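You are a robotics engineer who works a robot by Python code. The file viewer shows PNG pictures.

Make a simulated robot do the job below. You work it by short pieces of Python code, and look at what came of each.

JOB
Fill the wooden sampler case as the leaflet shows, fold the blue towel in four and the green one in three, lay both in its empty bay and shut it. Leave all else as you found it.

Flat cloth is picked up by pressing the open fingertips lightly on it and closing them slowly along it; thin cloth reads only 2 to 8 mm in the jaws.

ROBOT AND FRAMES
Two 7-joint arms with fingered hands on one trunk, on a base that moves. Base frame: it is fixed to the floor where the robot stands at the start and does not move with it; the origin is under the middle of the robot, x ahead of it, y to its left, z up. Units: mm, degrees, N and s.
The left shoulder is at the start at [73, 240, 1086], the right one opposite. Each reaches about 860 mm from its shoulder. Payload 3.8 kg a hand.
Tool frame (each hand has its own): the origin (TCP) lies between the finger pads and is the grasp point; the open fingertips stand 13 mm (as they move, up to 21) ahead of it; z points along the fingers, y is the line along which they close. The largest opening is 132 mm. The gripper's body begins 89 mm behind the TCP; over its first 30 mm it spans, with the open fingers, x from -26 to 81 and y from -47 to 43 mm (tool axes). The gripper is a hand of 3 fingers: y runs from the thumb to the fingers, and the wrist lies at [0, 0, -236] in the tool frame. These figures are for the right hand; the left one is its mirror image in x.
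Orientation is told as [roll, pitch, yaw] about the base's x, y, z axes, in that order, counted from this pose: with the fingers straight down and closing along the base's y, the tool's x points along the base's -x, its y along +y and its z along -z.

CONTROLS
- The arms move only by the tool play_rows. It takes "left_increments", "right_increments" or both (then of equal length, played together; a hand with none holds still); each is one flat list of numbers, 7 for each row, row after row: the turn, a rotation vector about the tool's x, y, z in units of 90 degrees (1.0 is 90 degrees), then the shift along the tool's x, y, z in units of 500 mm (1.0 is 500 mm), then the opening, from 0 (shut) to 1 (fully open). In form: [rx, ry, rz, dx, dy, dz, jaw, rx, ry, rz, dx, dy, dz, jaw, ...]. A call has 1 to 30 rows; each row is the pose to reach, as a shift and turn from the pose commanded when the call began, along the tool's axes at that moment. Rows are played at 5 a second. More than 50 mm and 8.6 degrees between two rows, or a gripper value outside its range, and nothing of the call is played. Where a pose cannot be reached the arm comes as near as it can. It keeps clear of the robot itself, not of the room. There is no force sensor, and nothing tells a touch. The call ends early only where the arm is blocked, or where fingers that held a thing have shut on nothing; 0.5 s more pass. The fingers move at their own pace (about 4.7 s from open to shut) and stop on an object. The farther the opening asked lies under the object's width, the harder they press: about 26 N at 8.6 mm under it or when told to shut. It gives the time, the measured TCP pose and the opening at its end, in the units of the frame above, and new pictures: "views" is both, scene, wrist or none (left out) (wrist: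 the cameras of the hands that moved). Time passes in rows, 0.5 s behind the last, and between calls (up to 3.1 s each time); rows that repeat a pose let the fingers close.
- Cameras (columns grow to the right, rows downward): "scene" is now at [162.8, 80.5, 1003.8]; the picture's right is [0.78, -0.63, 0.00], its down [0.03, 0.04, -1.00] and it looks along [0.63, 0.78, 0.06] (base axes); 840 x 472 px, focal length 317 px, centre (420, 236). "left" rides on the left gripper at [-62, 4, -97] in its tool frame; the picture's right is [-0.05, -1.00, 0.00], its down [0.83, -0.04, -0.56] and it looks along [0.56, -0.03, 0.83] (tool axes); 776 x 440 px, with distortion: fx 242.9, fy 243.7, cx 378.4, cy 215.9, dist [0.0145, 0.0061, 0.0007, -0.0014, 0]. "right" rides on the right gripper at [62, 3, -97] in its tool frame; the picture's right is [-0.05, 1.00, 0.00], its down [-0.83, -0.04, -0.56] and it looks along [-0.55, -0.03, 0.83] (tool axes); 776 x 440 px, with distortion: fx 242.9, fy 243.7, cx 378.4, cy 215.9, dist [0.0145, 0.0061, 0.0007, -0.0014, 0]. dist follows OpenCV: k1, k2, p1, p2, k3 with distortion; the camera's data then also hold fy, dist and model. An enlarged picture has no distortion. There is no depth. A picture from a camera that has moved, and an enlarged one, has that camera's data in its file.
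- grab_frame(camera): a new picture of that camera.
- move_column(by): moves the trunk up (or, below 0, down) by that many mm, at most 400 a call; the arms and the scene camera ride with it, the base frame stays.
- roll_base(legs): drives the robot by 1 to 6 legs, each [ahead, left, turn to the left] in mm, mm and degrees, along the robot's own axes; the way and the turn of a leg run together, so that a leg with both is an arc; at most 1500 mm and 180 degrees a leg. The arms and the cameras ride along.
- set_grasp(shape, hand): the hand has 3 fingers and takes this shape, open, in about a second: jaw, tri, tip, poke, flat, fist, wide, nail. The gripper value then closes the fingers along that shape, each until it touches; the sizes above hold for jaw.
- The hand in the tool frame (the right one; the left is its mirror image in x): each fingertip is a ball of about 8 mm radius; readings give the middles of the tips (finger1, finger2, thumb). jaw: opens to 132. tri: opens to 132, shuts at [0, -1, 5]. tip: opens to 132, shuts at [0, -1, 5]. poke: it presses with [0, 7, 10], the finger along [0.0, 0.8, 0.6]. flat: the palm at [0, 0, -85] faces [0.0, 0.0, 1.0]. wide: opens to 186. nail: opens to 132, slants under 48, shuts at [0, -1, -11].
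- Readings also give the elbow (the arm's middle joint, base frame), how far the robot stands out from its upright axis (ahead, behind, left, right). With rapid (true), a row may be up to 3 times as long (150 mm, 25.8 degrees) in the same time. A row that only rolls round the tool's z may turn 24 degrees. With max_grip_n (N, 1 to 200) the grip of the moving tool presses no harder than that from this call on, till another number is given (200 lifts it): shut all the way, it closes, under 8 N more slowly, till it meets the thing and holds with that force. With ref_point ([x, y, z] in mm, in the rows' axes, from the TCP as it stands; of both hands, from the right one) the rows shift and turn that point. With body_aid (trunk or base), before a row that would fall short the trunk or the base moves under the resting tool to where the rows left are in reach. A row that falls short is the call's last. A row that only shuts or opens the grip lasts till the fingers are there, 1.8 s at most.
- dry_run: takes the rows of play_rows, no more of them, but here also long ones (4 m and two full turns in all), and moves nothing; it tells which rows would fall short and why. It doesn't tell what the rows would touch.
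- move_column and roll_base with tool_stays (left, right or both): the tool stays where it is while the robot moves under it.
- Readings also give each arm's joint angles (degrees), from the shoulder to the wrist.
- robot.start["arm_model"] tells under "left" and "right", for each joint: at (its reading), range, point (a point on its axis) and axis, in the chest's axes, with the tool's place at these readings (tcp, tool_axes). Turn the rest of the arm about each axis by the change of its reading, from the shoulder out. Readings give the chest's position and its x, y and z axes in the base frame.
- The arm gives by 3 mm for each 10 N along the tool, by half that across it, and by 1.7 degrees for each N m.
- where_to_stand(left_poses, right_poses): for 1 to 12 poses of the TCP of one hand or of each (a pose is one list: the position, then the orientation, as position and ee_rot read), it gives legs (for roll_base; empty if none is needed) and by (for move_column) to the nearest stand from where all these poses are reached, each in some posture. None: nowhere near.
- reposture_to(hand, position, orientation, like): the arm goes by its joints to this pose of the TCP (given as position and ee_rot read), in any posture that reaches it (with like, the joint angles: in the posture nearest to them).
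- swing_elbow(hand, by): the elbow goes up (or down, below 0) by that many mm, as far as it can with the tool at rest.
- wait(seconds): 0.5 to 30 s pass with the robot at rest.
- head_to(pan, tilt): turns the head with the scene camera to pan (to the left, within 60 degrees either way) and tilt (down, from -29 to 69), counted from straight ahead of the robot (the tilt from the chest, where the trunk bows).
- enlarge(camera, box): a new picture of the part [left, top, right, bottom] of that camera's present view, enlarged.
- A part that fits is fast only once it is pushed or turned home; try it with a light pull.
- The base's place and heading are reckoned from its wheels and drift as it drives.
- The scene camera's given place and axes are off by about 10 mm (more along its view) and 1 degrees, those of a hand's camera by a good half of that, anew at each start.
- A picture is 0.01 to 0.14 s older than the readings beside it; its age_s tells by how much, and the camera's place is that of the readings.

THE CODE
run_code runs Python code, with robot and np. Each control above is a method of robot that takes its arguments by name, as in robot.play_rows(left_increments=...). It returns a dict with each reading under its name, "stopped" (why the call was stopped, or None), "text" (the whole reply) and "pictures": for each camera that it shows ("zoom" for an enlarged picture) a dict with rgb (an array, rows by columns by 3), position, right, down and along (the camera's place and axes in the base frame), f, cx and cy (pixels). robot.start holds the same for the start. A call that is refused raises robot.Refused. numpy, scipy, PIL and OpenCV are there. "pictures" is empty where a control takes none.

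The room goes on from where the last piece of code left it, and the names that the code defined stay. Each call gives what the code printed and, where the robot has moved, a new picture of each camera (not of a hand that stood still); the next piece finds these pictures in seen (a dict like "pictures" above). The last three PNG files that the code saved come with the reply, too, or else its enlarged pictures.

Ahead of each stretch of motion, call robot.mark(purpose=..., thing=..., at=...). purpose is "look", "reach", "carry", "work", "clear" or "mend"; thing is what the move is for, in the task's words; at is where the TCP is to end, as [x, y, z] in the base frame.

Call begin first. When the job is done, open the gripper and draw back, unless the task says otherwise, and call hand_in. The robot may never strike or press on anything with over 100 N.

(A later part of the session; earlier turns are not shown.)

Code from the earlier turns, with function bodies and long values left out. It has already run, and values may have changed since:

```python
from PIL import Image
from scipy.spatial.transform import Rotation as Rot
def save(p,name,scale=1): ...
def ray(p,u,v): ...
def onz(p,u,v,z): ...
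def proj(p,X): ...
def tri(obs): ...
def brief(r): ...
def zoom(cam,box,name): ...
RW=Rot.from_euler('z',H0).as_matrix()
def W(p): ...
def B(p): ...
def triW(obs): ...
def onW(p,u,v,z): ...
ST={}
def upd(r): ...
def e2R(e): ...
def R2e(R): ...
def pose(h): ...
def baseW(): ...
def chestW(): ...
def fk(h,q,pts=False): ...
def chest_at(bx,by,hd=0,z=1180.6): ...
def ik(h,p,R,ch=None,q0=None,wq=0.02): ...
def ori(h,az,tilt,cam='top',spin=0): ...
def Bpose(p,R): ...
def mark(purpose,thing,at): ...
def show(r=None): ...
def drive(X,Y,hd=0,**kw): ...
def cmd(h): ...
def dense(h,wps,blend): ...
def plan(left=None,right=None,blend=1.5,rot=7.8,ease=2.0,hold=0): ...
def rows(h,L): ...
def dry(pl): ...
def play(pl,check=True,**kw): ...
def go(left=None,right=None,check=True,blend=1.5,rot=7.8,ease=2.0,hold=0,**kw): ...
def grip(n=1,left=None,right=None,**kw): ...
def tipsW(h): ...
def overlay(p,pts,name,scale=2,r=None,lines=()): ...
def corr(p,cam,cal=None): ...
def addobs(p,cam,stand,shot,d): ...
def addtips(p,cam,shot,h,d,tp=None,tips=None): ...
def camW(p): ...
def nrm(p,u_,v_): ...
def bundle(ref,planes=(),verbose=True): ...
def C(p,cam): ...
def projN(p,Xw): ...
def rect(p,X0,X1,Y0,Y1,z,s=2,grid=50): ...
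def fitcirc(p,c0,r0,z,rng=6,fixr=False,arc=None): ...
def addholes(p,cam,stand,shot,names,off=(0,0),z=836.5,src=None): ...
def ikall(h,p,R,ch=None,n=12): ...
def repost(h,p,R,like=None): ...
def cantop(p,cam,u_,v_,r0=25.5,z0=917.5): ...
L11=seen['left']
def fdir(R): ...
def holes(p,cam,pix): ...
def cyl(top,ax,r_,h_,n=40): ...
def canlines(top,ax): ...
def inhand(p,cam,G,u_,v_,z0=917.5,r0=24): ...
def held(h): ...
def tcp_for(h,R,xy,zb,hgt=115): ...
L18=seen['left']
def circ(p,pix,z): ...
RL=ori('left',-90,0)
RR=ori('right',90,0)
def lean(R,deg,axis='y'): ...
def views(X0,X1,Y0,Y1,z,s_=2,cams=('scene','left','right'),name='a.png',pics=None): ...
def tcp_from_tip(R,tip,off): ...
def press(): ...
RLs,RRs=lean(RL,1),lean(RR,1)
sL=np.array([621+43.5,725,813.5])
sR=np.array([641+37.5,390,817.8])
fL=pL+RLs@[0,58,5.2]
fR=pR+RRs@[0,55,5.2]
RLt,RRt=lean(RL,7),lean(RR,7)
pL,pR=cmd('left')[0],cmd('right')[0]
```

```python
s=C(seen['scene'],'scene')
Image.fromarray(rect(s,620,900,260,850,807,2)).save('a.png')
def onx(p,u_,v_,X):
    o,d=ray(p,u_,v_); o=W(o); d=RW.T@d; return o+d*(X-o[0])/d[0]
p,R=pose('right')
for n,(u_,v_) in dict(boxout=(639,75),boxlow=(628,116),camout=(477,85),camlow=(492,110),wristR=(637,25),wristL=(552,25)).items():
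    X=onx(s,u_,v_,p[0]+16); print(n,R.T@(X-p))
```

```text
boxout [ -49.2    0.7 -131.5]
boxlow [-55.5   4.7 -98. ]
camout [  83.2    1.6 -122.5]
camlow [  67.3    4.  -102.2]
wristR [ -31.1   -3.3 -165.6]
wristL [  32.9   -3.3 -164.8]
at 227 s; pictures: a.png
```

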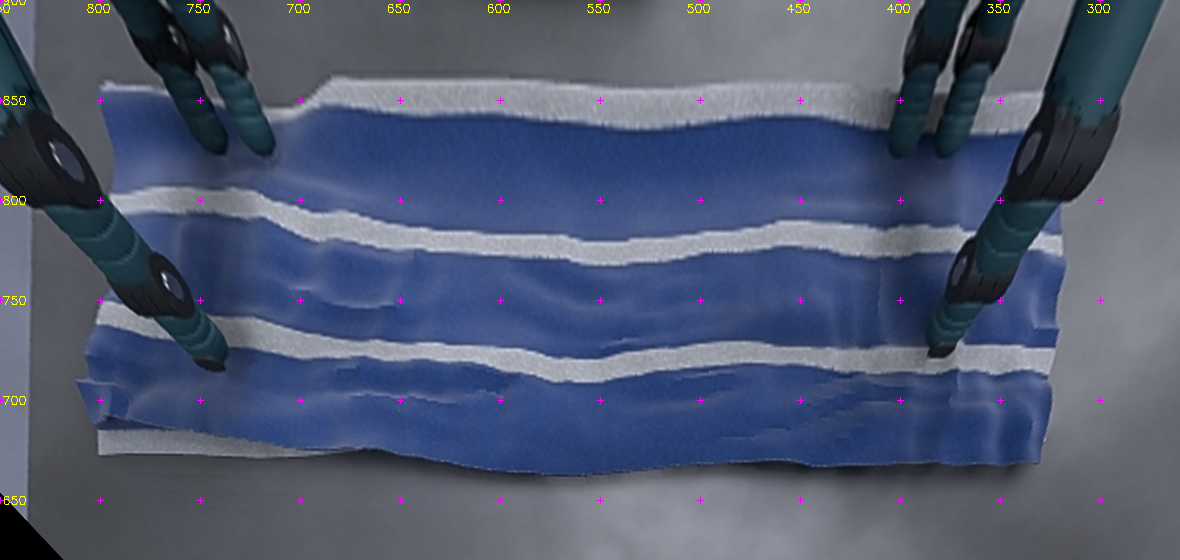

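```python
pL,pR=cmd('left')[0],cmd('right')[0]
RLm=lean(ori('left',0,-3),1.5,'x'); RRm=lean(ori('right',180,-3),1.5,'x')
mL=np.array([823,559,811.7]); mR=np.array([692,562,817.0])
mark('reach','the blue towel: middle of the strip',mR)
r=go(left=[(pL+[0,0,35],None,90,20),([830,680,885],ori('left',-30,0),55,30),(mL+[0,0,35],RLm,42,30),(mL,RLm,40,8)],
     right=[(pR+[0,0,35],None,85,20),([700,440,885],ori('right',150,0),55,30),(mR+[0,0,35],RRm,42,30),(mR,RRm,40,8)],blend=1.0)
if r: print(press(),tipsW('left'),tipsW('right'))
```

```text
21 rows: every row is in reach
left [823.5 558.  813.8] z [-0.05, 0.02, -1.0] y [-0.0, 1.0, 0.02] w 41.9 q [78, 20, -67, 57, -106, 87, -39] elb [ 628.4  762.5 1091. ]
right [692.2 562.9 819.5] z [0.05, 0.02, -1.0] y [-0.0, 1.0, 0.02] w 39.6 q [81, 23, -80, 92, 72, -80, -3] elb [ 632.1  266.4 1106.1]
base [293.8 518.6   0. ] chest [ 278.3  520.8 1181.3] t 231.0
{'left': [0.5, -1.0, 2.1], 'right': [0.2, 0.9, 2.5]} [array([834.4, 586.3, 809.1]), array([811.1, 586. , 810.3]), array([823.8, 528.8, 808.9])] [array([680.8, 590.8, 814.9]), array([704.3, 590.6, 815.6]), array([692.9, 534.6, 815.3])]
at 231 s; pictures: scene, right, left
```

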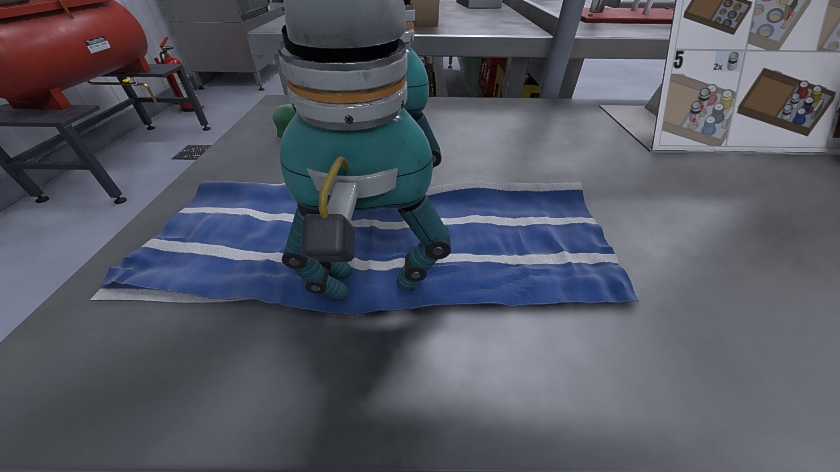

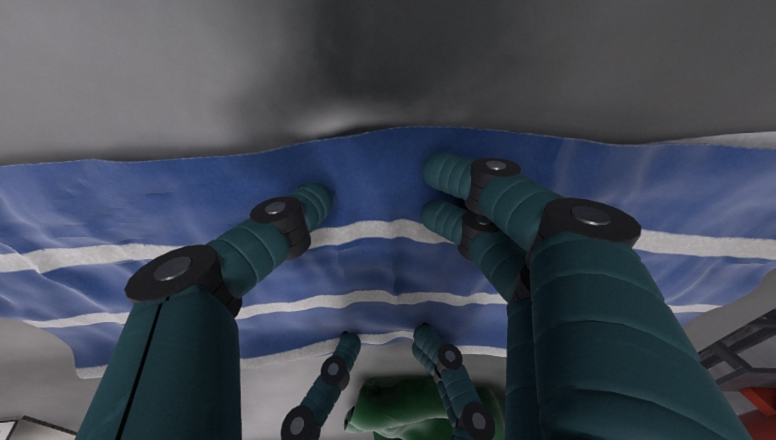

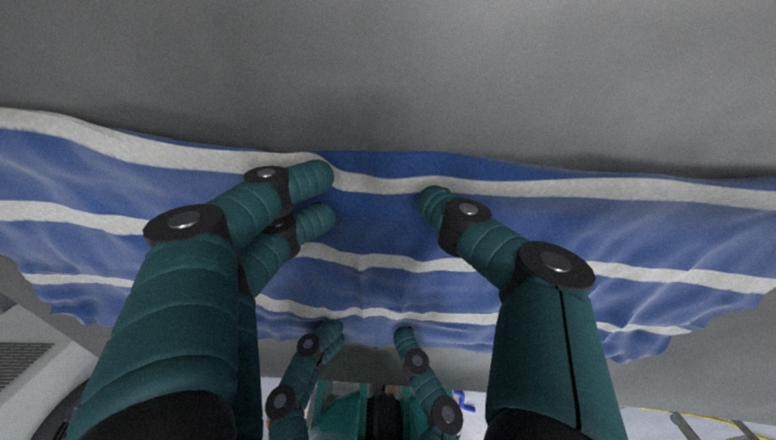

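```python
def pinch(hs,w0,**kw):
    ws=list(np.arange(w0-4,14,-4))+[0,0,0]
    pl={h:[(cmd(h)[0],cmd(h)[1],w/132) for w in ws] for h in hs}
    r=play(pl,False,**kw); show(r); print(press(),{h:ST[h+'_fingertips'] for h in hs}); return r
mark('work','the blue towel: second fold',[692,562,1080])
r=pinch(['left','right'],40)
```

```text
left [823.2 558.5 812.7] z [-0.05, 0.03, -1.0] y [-0.0, 1.0, 0.03] w 9.6 q [78, 20, -67, 57, -107, 87, -39] elb [ 628.7  763.6 1091.1]
right [692.5 562.2 817.7] z [0.05, 0.02, -1.0] y [-0.0, 1.0, 0.02] w 11.2 q [81, 23, -80, 92, 72, -80, -3] elb [ 633.1  266.4 1105.1]
base [293.8 518.7   0. ] chest [ 278.5  521.1 1181.2] t 234.4
{'left': [0.2, -0.5, 1.0], 'right': [0.5, 0.2, 0.7]} {'left': [[-11.2, 7.4, 3.0], [12.0, 9.6, 3.2], [-0.4, -7.3, 0.3]], 'right': [[11.3, 8.6, 2.9], [-11.4, 9.5, 3.5], [0.1, -4.5, -1.8]]}
at 234 s; pictures: scene, right, left
```

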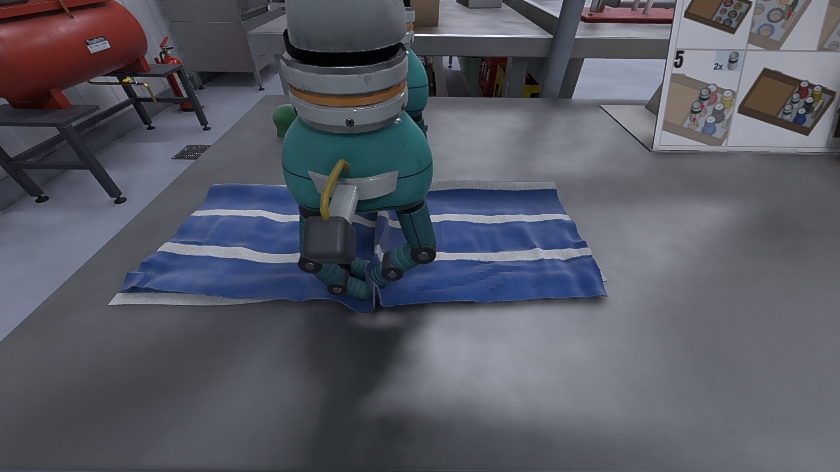

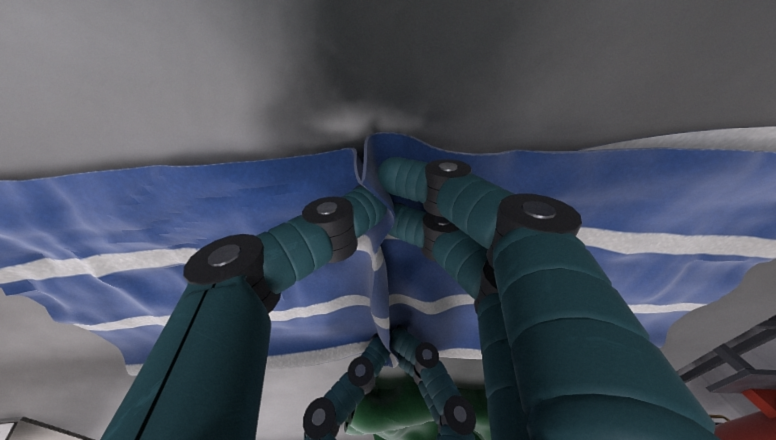

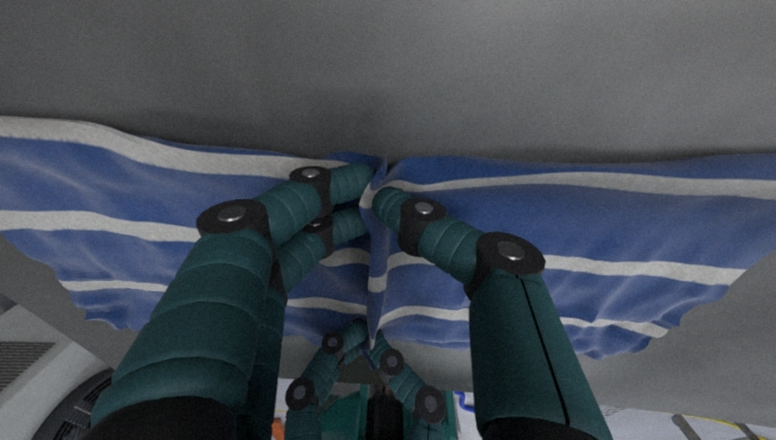

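```python
mL,mR=cmd('left')[0],cmd('right')[0]
r=go(left=[(mL+[0,0,40],None,0,14),(mL+[5,0,255],None,0,22)],right=[(mR+[0,0,40],None,0,14),(mR+[5,0,255],None,0,22)])
```

```text
15 rows: every row is in reach
left [ 828.   558.8 1066.3] z [-0.05, 0.03, -1.0] y [-0.0, 1.0, 0.03] w 9.2 q [103, 29, -67, 60, -85, 104, -36] elb [ 642.1  768.6 1247. ]
right [ 697.3  561.7 1071.7] z [0.05, 0.02, -1.0] y [-0.0, 1.0, 0.02] w 6.6 q [102, 30, -62, 94, 96, -100, -4] elb [ 642.5  266.3 1245. ]
base [293.8 518.6   0. ] chest [ 279.6  521.  1181. ] t 237.7
at 238 s; pictures: scene, right, left
```

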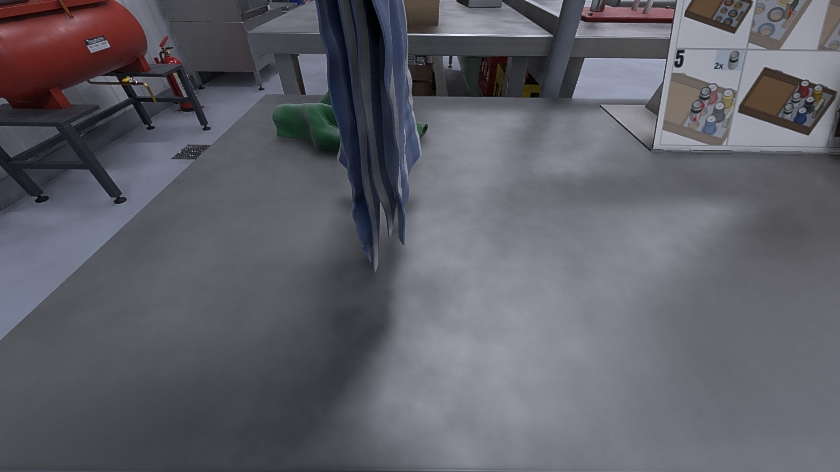

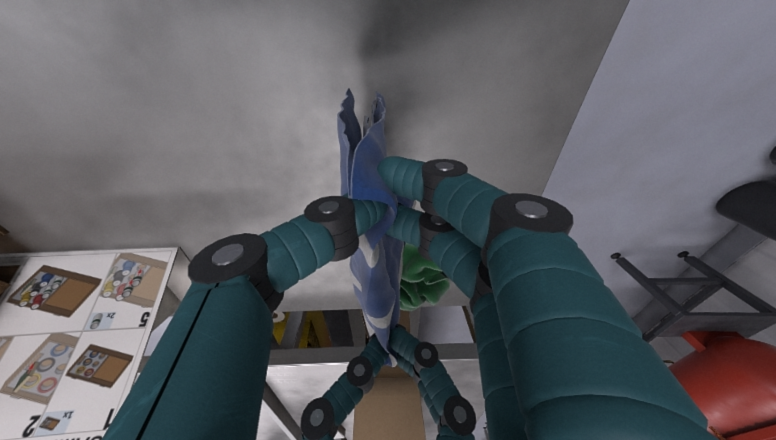

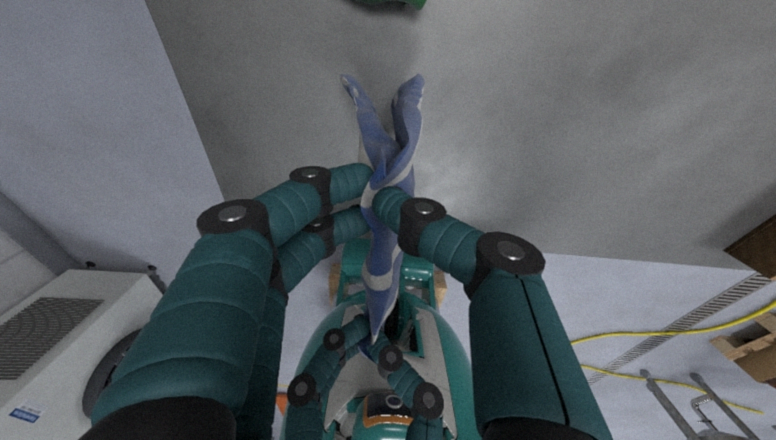

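```python
Za=zoom('scene',[250,0,520,290],'z1.png'); Zb=zoom('right',[290,70,470,250],'z2.png'); Zc=zoom('left',[300,250,460,400],'z3.png')
```

```text
at 240 s; pictures: z1.png, z2.png, z3.png
```

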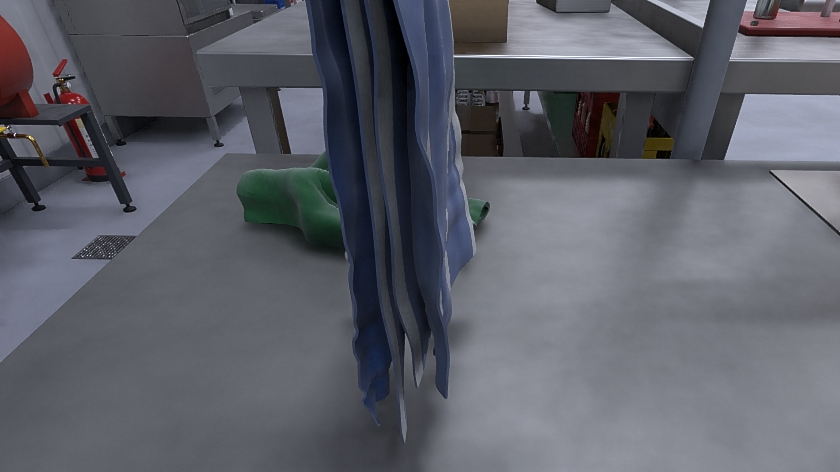

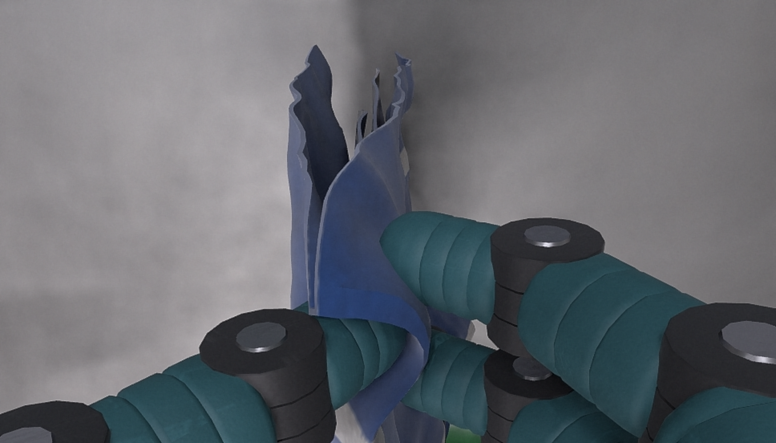

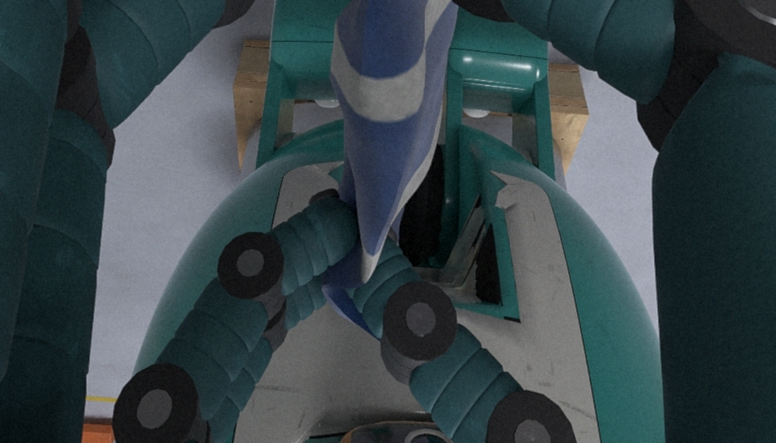

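```python
(pL,RLc),(pR,RRc)=cmd('left'),cmd('right'); cen=(pL+pR)/2; b=baseW(); cen2=np.array([b[0]+500,b[1],cen[2]])
def rigid(p,R,c0,c1,Q): return c1+Q@(p-c0),Q@R
wl,wr=[],[]
for k in(1,2,3):
    Q=Rot.from_euler('z',30*k,degrees=True).as_matrix(); c1=cen+(cen2-cen)*k/3
    wl.append(rigid(pL,RLc,cen,c1,Q)+(0,)); wr.append(rigid(pR,RRc,cen,c1,Q)+(0,))
mark('carry','the blue towel',[625,45,830])
r=go(left=wl,right=wr,rot=6,blend=0.5)
if r and not r.get('stopped'): r=drive(250,115); show(r)
```

```text
17 rows: every row is in reach
left [ 796.5  583.6 1066.7] z [-0.03, -0.06, -1.0] y [-1.0, -0.0, 0.03] w 8.9 q [100, 41, -66, 79, -81, 98, 61] elb [ 632.4  836.7 1247.8]
right [ 792.8  453.4 1072. ] z [-0.03, 0.05, -1.0] y [-1.0, 0.0, 0.03] w 5.9 q [98, 41, -62, 80, 97, -101, -118] elb [ 632.4  202.  1239.1]
base [293.9 518.7   0. ] chest [ 279.7  521.  1181. ] t 243.6
left [ 751.9  164.3 1066.5] z [-0.03, -0.05, -1.0] y [-1.0, 0.01, 0.03] w 8.9 q [100, 40, -66, 79, -81, 98, 61] elb [ 591.   419.9 1247.1]
right [ 746.7   34.3 1072.2] z [-0.03, 0.05, -1.0] y [-1.0, 0.02, 0.03] w 5.6 q [98, 41, -62, 80, 97, -101, -118] elb [ 584.  -214.1 1239. ]
base [252.5 106.9  -0.8] chest [ 234.3  108.7 1180.9] t 247.6
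at 248 s; pictures: scene, right, left
```

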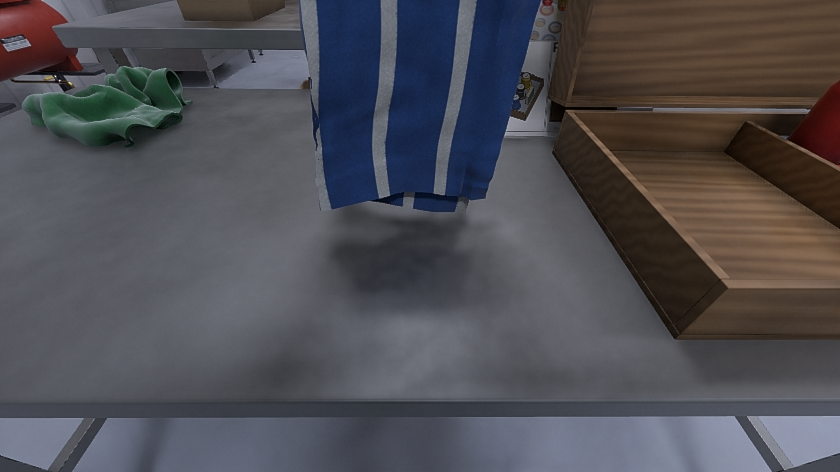

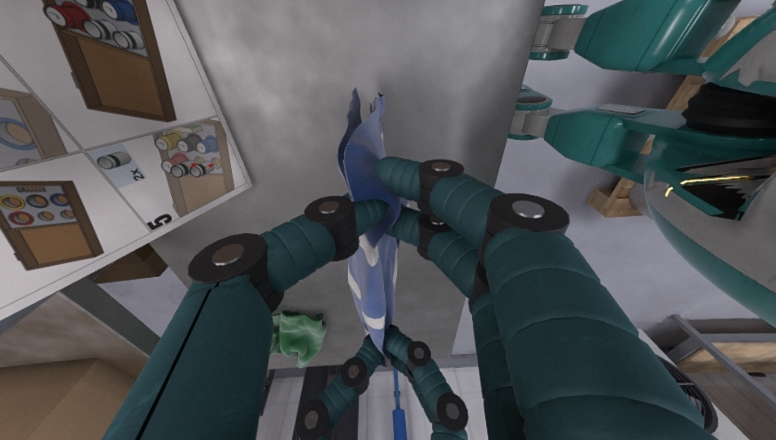

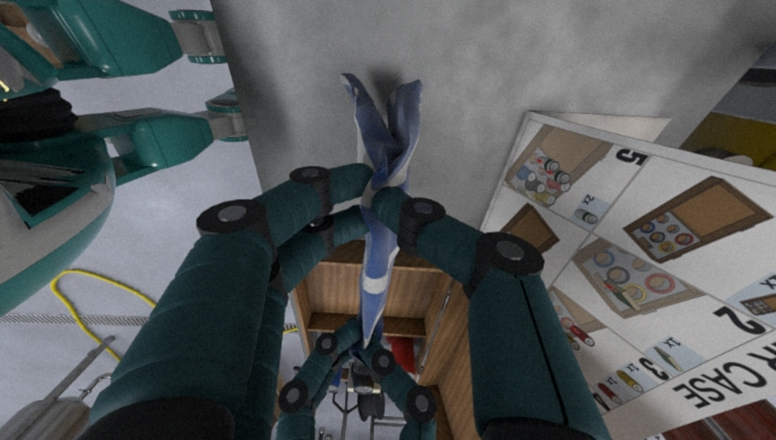

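```python
s=C(seen['scene'],'scene'); ll=C(seen['left'],'left'); rr_=C(seen['right'],'right')
print('near-left corner',triW([(s,320,210),(ll,343,75)]),'right corner',triW([(s,485,198),(rr_,380,93)]),onx(s,440,211,765))
(pL,RLc),(pR,RRc)=cmd('left'),cmd('right'); print(pL,pR); cen=(pL+pR)/2
def both(path,cen=None,v=22):
    (pL,RLc),(pR,RRc)=cmd('left'),cmd('right'); c0=(pL+pR)/2; wl,wr=[],[]
    for w in path:
        Q=Rot.from_euler('y',-w[3],degrees=True).as_matrix(); c1=np.array(w[:3],float); vv=w[4] if len(w)>4 else v
        wl.append(rigid(pL,RLc,c0,c1,Q)+(None,vv)); wr.append(rigid(pR,RRc,c0,c1,Q)+(None,vv))
    return dict(left=wl,right=wr)
pth=[(850,105,1066,0,25),(838,105,1035,0,18),(700,105,920,8,18),(620,105,852,15,15)]
pl=plan(**both(pth),blend=1.0); dry(pl)
```

```text
near-left corner (array([708.1, 192.3, 846. ]), [3.8, 3.8]) right corner (array([738.9,  33.8, 836.2]), [1.8, 1.8]) [765.   75.5 798.7]
[ 751.9  164.3 1066.5] [ 746.7   34.3 1072.2]
25 rows: every row is in reach
at 248 s; pictures: scene
```

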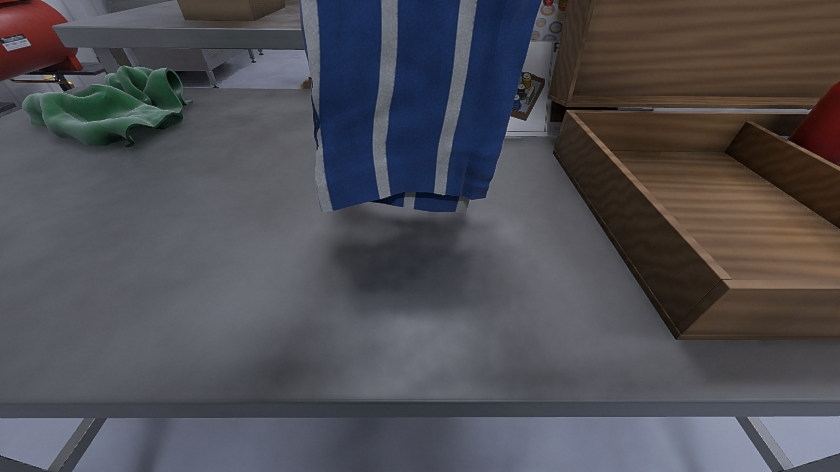

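```python
pth=[(855,105,1070,0,25),(835,105,1050,0,16),(700,105,935,8,18),(615,105,850,15,15)]
r=play(plan(**both(pth),blend=1.0)); show(r)
```

```text
26 rows: every row is in reach
left [617.7 169.7 847.4] z [0.23, -0.05, -0.97] y [-0.97, 0.02, -0.23] w 8.9 q [78, 44, -82, 123, -121, 80, 97] elb [ 568.8  477.8 1127.9]
right [611.5  41.2 851.7] z [0.23, 0.05, -0.97] y [-0.97, 0.02, -0.23] w 5.6 q [74, 44, -78, 124, 58, -84, -83] elb [ 554.8 -268.7 1113.2]
base [252.5 107.1  -0.8] chest [ 234.7  109.6 1181. ] t 253.7
at 254 s; pictures: scene, right, left
```

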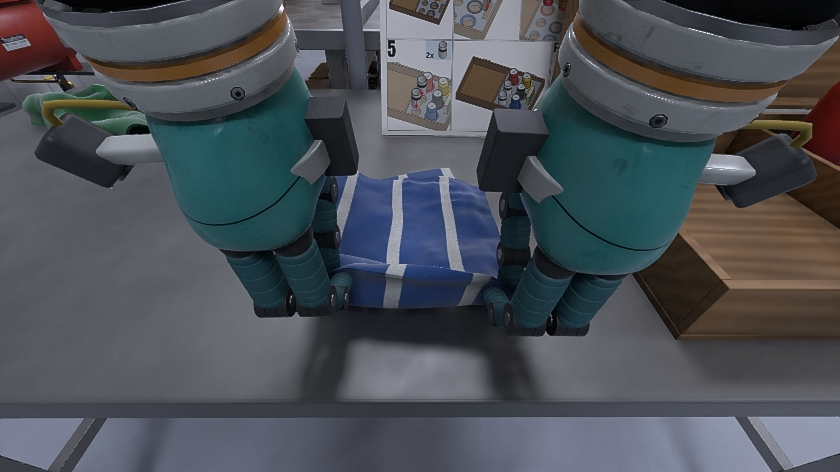

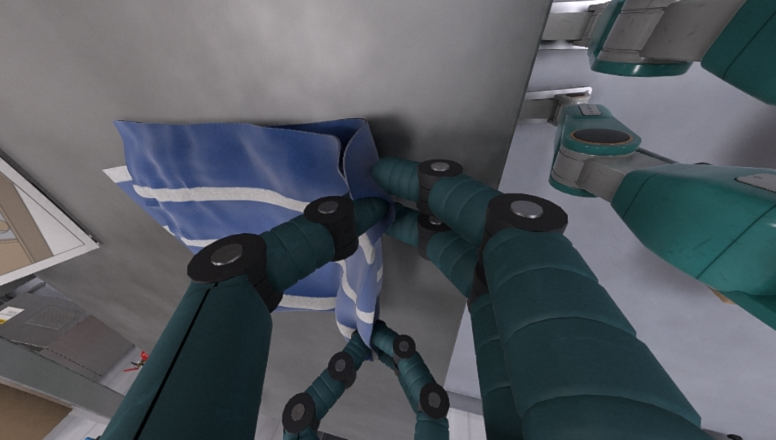

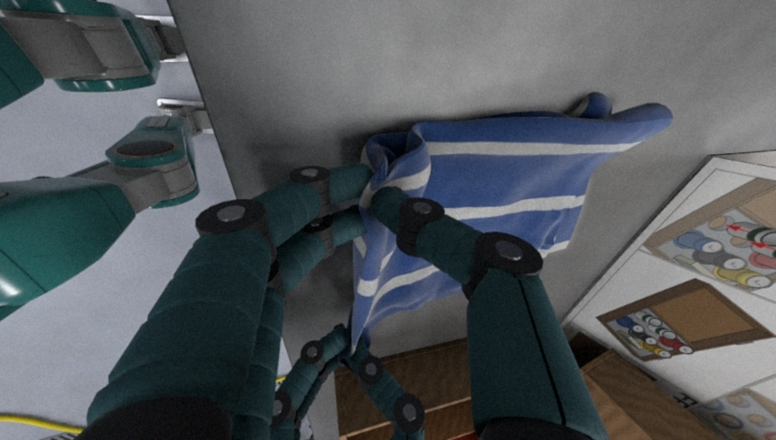

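```python
r=play(plan(**both([(588,105,828,10,8)]))); 
if r:
    mark('clear','the blue towel',[700,250,980])
    r=grip(1,left=32,right=32)
    (pL,RLc),(pR,RRc)=cmd('left'),cmd('right')
    r=go(left=[(pL+[0,0,45],None,38,15),([680,300,985],ori('left',45,0),45,35)],right=[(pR+[0,0,45],None,38,15),([680,-40,985],ori('right',-135,0),45,35)])
```

```text
7 rows: every row is in reach
{'left': (32.0, [[-11.6, 24.1, 5.6], [12.5, 23.7, 4.9], [0.6, -26.1, 3.4]]), 'right': (32.0, [[12.7, 24.1, 5.3], [-12.2, 23.8, 5.1], [0.4, -25.0, 4.2]])}
12 rows: every row is in reach
left [680.1 301.1 984.5] z [-0.0, -0.0, -1.0] y [-0.7, 0.71, -0.0] w 42.6 q [92, 67, -76, 110, -82, 85, 18] elb [ 522.3  555.5 1242. ]
right [680.2 -39.  985.5] z [0.0, 0.0, -1.0] y [-0.7, 0.71, 0.0] w 42.9 q [81, 54, -59, 107, 90, -98, -66] elb [ 545.9 -302.7 1179.7]
base [252.5 107.2  -0.8] chest [ 234.5  109.8 1181.2] t 259.5
at 259 s; pictures: scene, right, left
```

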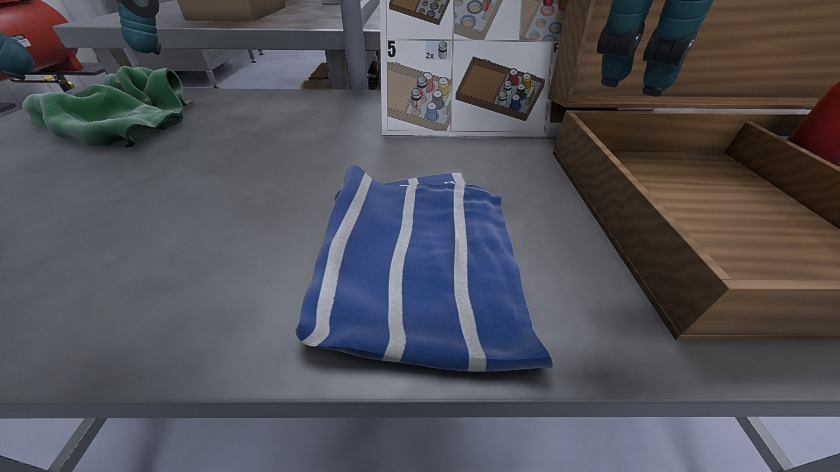

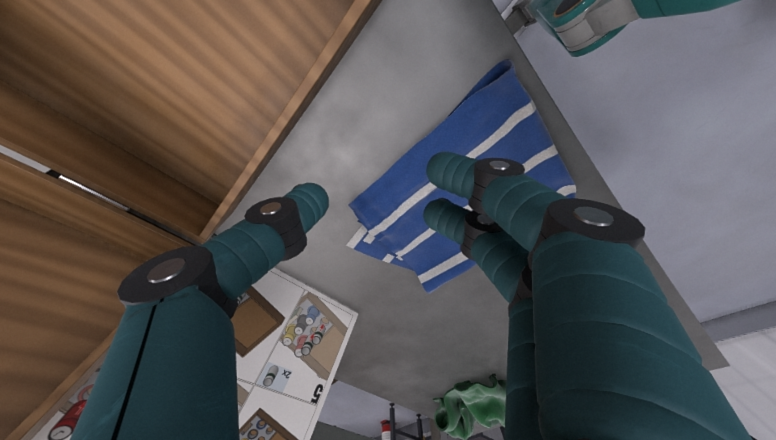

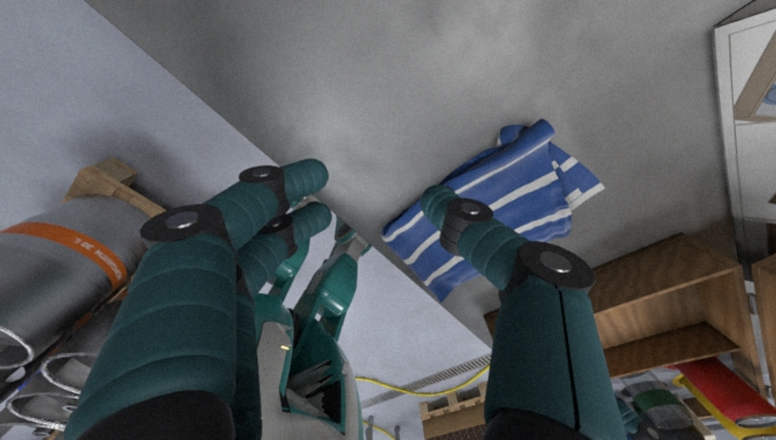

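```python
s=C(seen['scene'],'scene')
a=rect(s,540,900,-40,260,809,2.2)
Image.fromarray(a).save('a.png')
Za=zoom('left',[470,100,630,240],'z1.png'); Zb=zoom('right',[330,170,470,300],'z2.png')
```

```text
at 259 s; pictures: a.png, z1.png, z2.png
```

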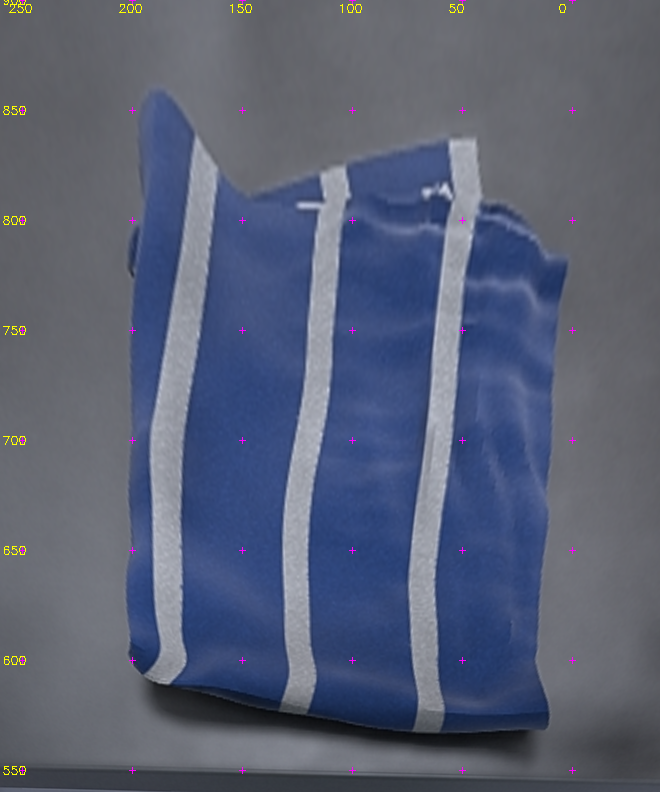

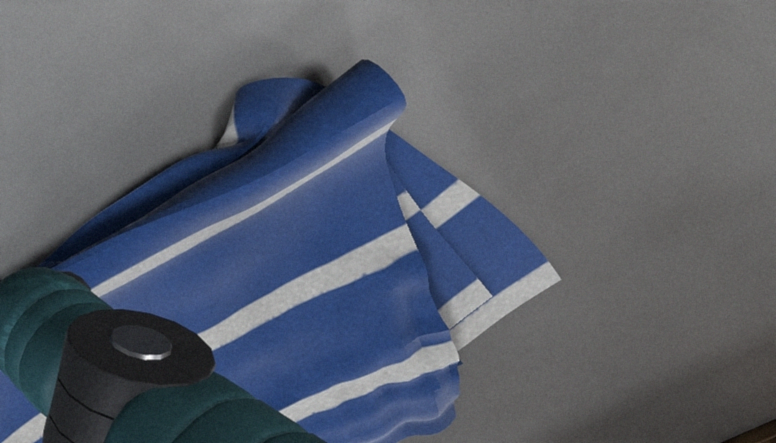

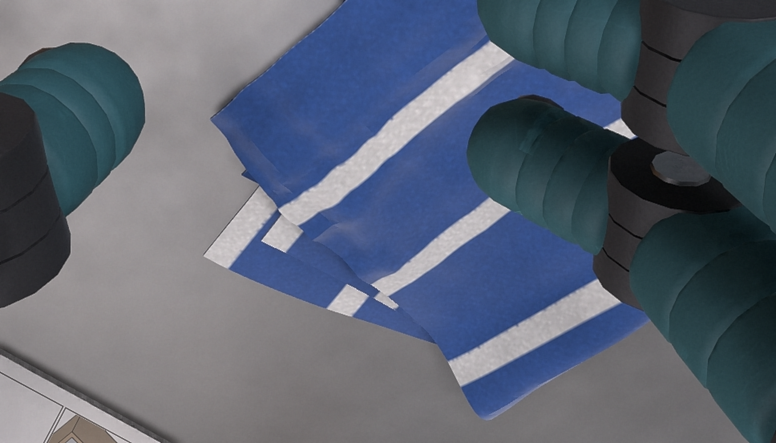

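```python
b=baseW()
mark('reach','the green towel',[960,560,830])
r=go(left=[([b[0]+545,b[1]+150,1020],ori('left',-10,35),45,35)],right=[([b[0]+480,b[1]-150,1010],ori('right',-60,15),45,35),([b[0]+545,b[1]-130,1020],ori('right',10,35),45,35)][1:])
```

```text
21 rows: every row is in reach
left [ 797.   258.1 1019.8] z [0.56, -0.1, -0.82] y [0.17, 0.99, -0.0] w 42.6 q [94, 65, -79, 114, -115, 66, -22] elb [ 529.5  546.7 1247.1]
right [ 796.1  -21.1 1018.8] z [0.57, 0.1, -0.81] y [0.17, -0.99, -0.0] w 43.2 q [143, 41, -146, 111, 72, -20, -173] elb [ 501.2 -168.9 1431.2]
base [252.5 107.2  -0.8] chest [ 234.6  109.7 1181.1] t 264.5
at 264 s; pictures: scene, right, left
```

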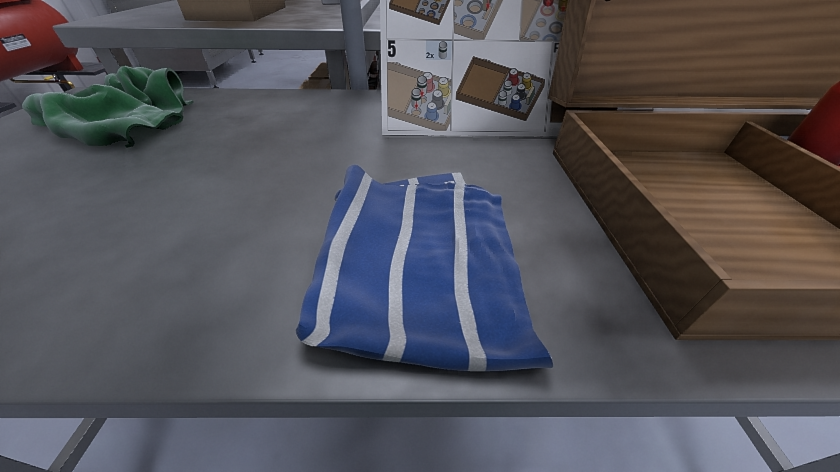

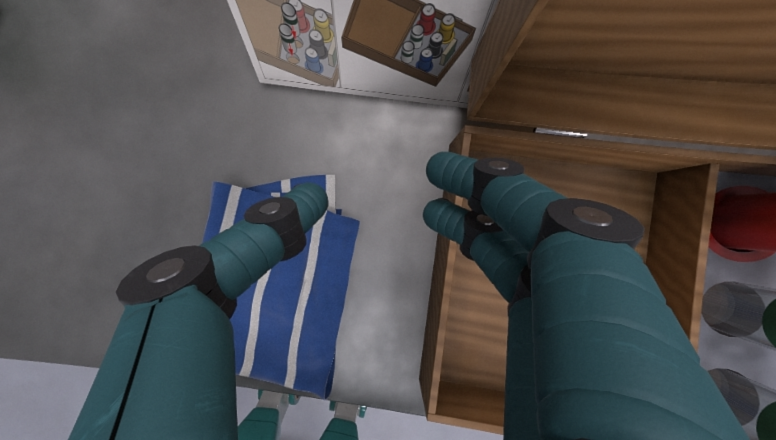

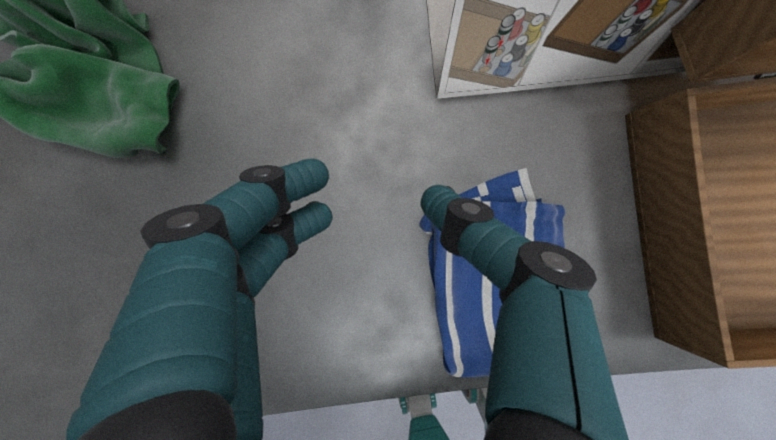

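```python
r=drive(295,620); r=upd(robot.head_to(pan=0,tilt=35)); show(r)
Za=zoom('scene',[290,95,530,215],'z1.png')
```

```text
left [ 842.2  767.1 1019.7] z [0.57, -0.1, -0.82] y [0.17, 0.99, -0.0] w 42.6 q [94, 65, -79, 114, -115, 66, -22] elb [ 573.7 1053.7 1246.9]
right [ 842.4  487.7 1018.4] z [0.57, 0.1, -0.81] y [0.17, -0.99, -0.0] w 43.2 q [143, 41, -146, 111, 72, -20, -173] elb [ 547.4  339.1 1430.8]
base [297.  614.3  -0.7] chest [ 279.9  616.9 1180.9] t 270.8
at 271 s; pictures: scene, right, left, z1.png
```

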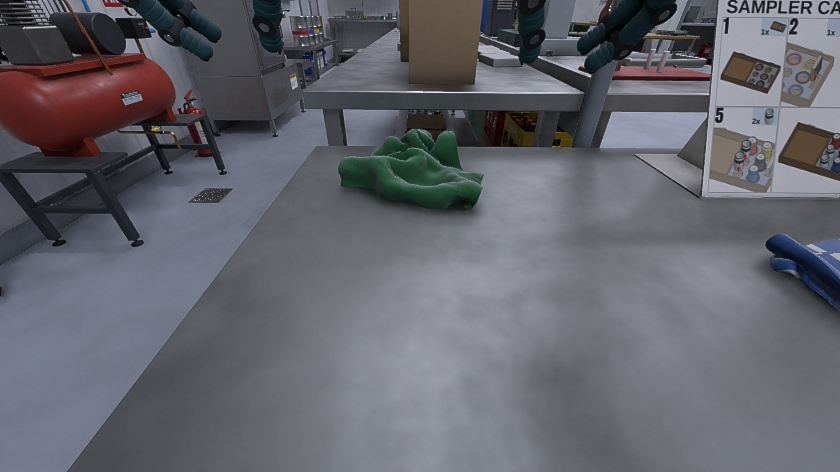

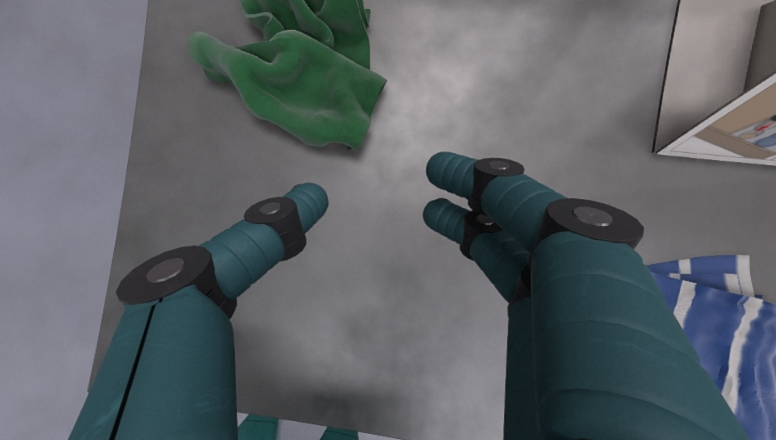

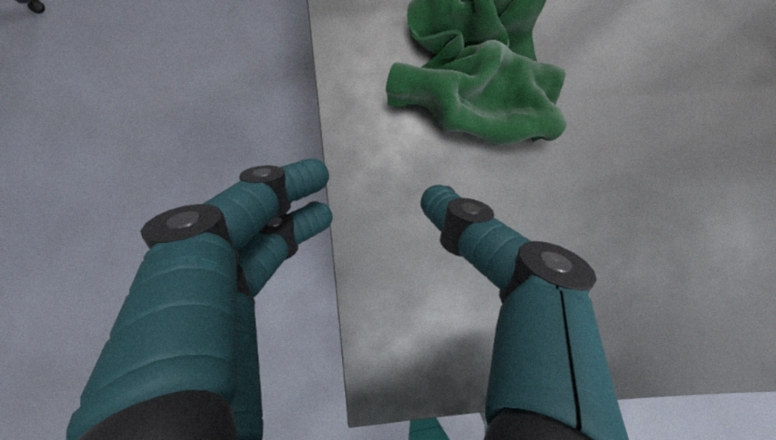

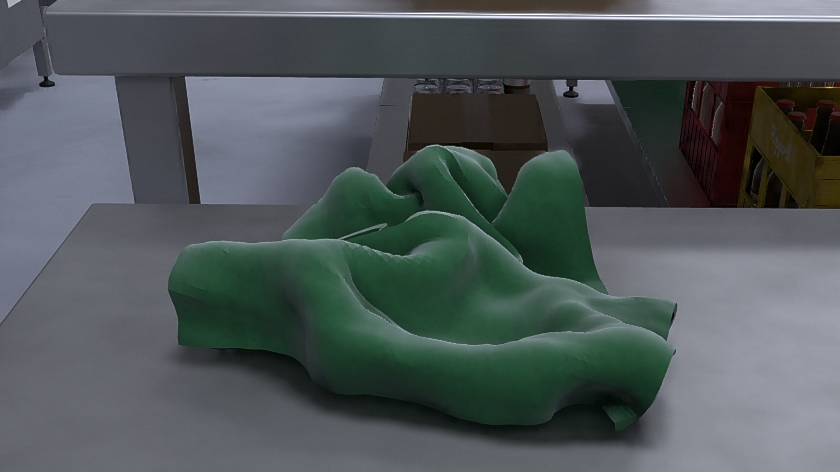

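```python
G1={k:seen[k] for k in('scene','left','right')}
Zl=zoom('left',[360,0,600,160],'z1.png'); Zr=zoom('right',[170,0,410,165],'z2.png')
overlay(L11,[],'tmp.png',1)
im=Image.fromarray(np.asarray(L18['rgb']).astype(np.uint8)).crop((150,15,370,180)).resize((880,660),Image.LANCZOS); im.save('z3.png')
```

```text
at 271 s; pictures: z2.png, tmp.png, z3.png
```

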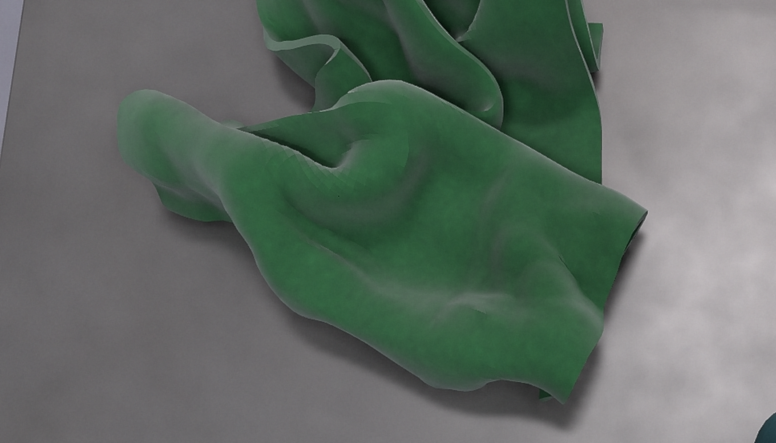

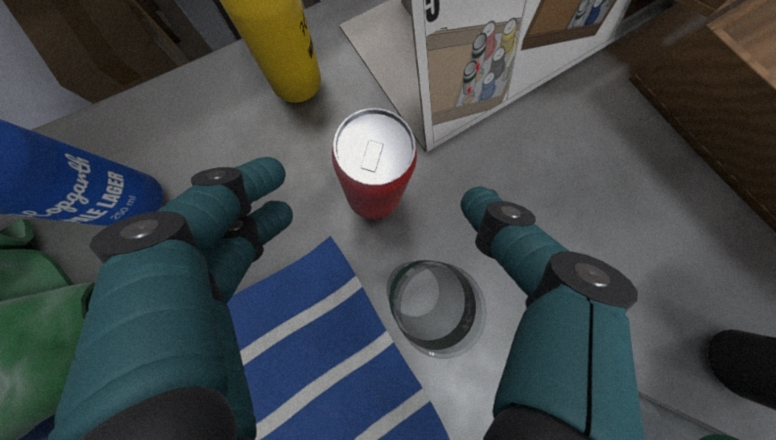

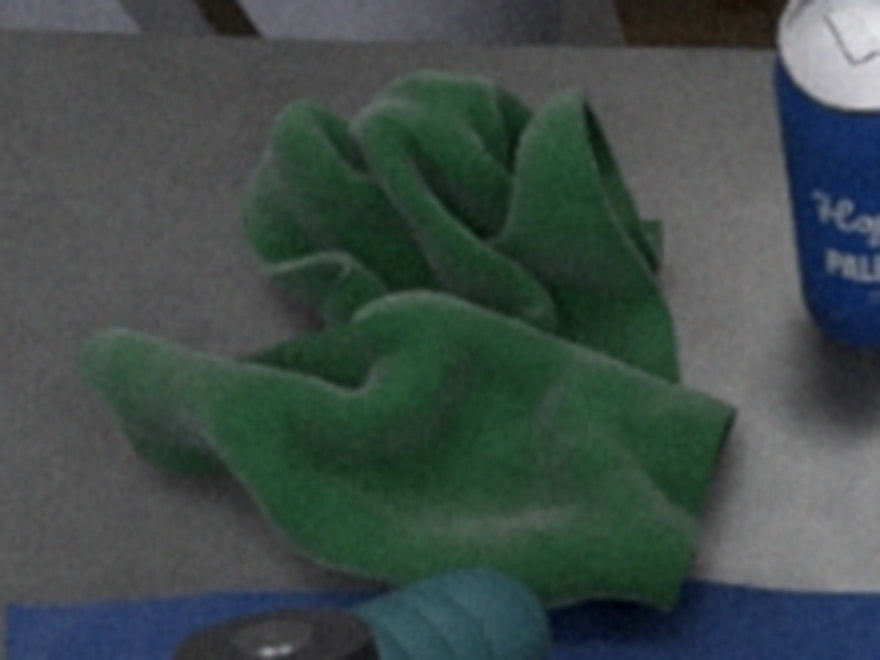

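View /workdir/runs/start0/z1.png

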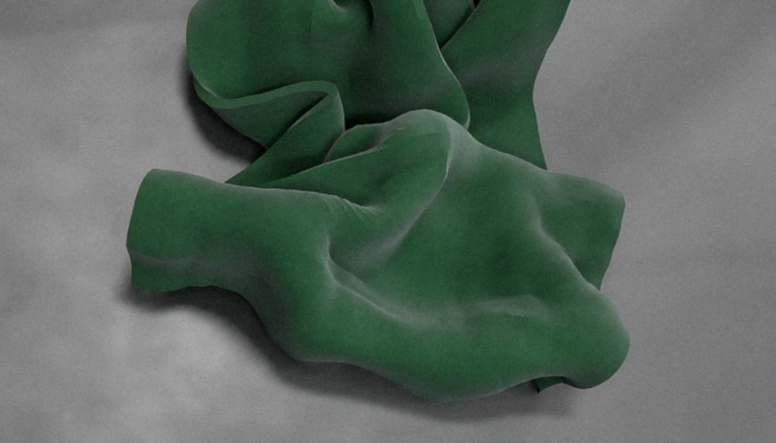

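```python
Z1=zoom('scene',[420,165,500,220],'z1b.png'); Z2=zoom('scene',[325,145,405,200],'z2b.png')
za,zr,zl=C(Za,'scene'),C(Zr,'right'),C(Zl,'left')
print('right corner',triW([(za,617,431),(zr,540,400)]),onW(za,617,431,805))
print('left corner',triW([(za,178,345),(zr,160,212)]),onW(za,178,345,805))
print('right fold',triW([(za,676,305),(zr,647,211)]))
Z3=zoom('right',[320,110,400,165],'z3b.png')
```

```text
right corner (array([919.4, 542.3, 808.3]), [4.9, 4.9]) [921.  537.3 805. ]
left corner (array([986.3, 735. , 817.6]), [5.1, 5.1]) [1004.2  735.8  805. ]
right fold (array([1006.5,  502. ,  825.8]), [4.0, 4.0])
at 271 s; pictures: z1b.png, z2b.png, z3b.png
```

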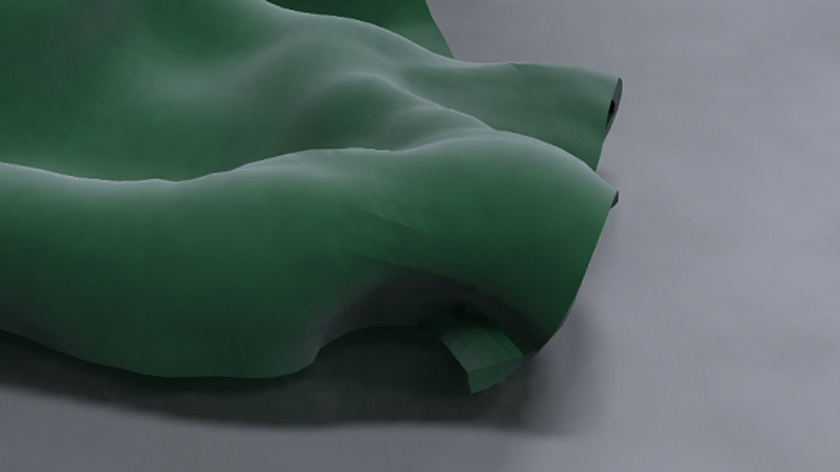

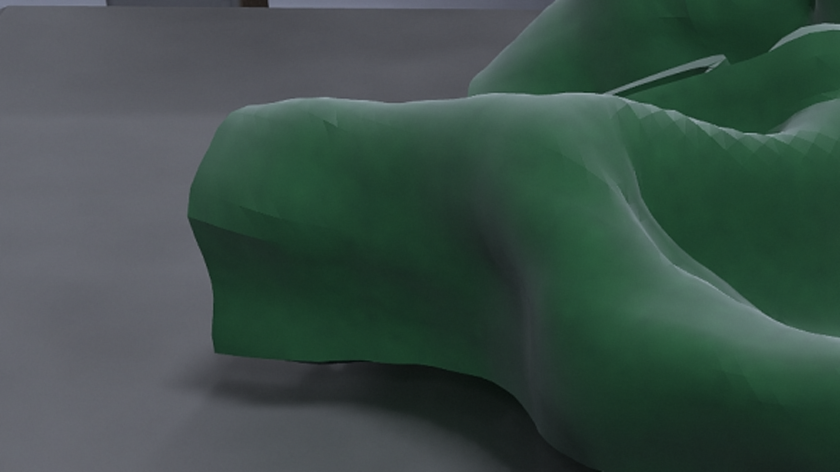

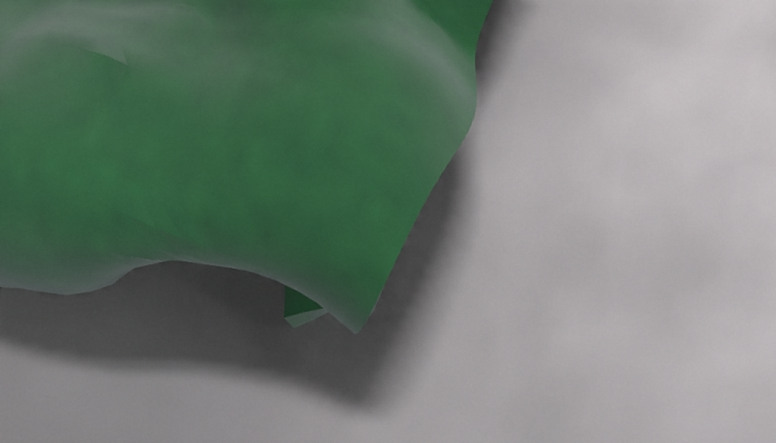

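```python
print('arch top L',triW([(za,190,246),(zr,135,93),(zl,155,171)]))
print('arch kink',triW([(za,168,287),(zr,120,150),(zl,127,245)]))
print('corner L',triW([(za,178,345),(zr,160,212),(zl,134,289)]))
print('corner R',triW([(za,617,431),(zr,540,400),(zl,540,393)]))
print('roll R low',triW([(za,640,415),(zr,565,404),(zl,585,388)]))
print('roll R top',triW([(za,672,350),(zr,603,325),(zl,629,345)]))
ims=[rect(C(G1[cn],cn),880,1080,470,800,z,2.5) for cn,z in(('left',835),('right',835))]
Image.fromarray(np.vstack(ims)).save('a.png')
def track(h,L,ch=None,step=2):
    q=np.array(ST[h+'_joint angles'],float); out=[]
    for p,R,j in L[::step]+[L[-1]]:
        q,e,el=ik(h,p,R,ch,q,0.05); out.append((q.round().astype(int).tolist(),e,el.round().tolist()))
    return out
```

```text
arch top L (array([1013.3,  721.8,  856.1]), [6.2, 5.6, 5.5])
arch kink (array([993.1, 733.3, 844.3]), [4.6, 8.0, 4.5])
corner L (array([981.3, 730.4, 821.8]), [5.1, 6.7, 3.3])
corner R (array([913.2, 541. , 814.3]), [4.4, 7.6, 4.4])
roll R low (array([910.3, 529.3, 824.2]), [5.1, 6.5, 6.0])
roll R top (array([932. , 515.2, 841.9]), [4.3, 14.6, 12.2])
at 271 s; pictures: a.png
```

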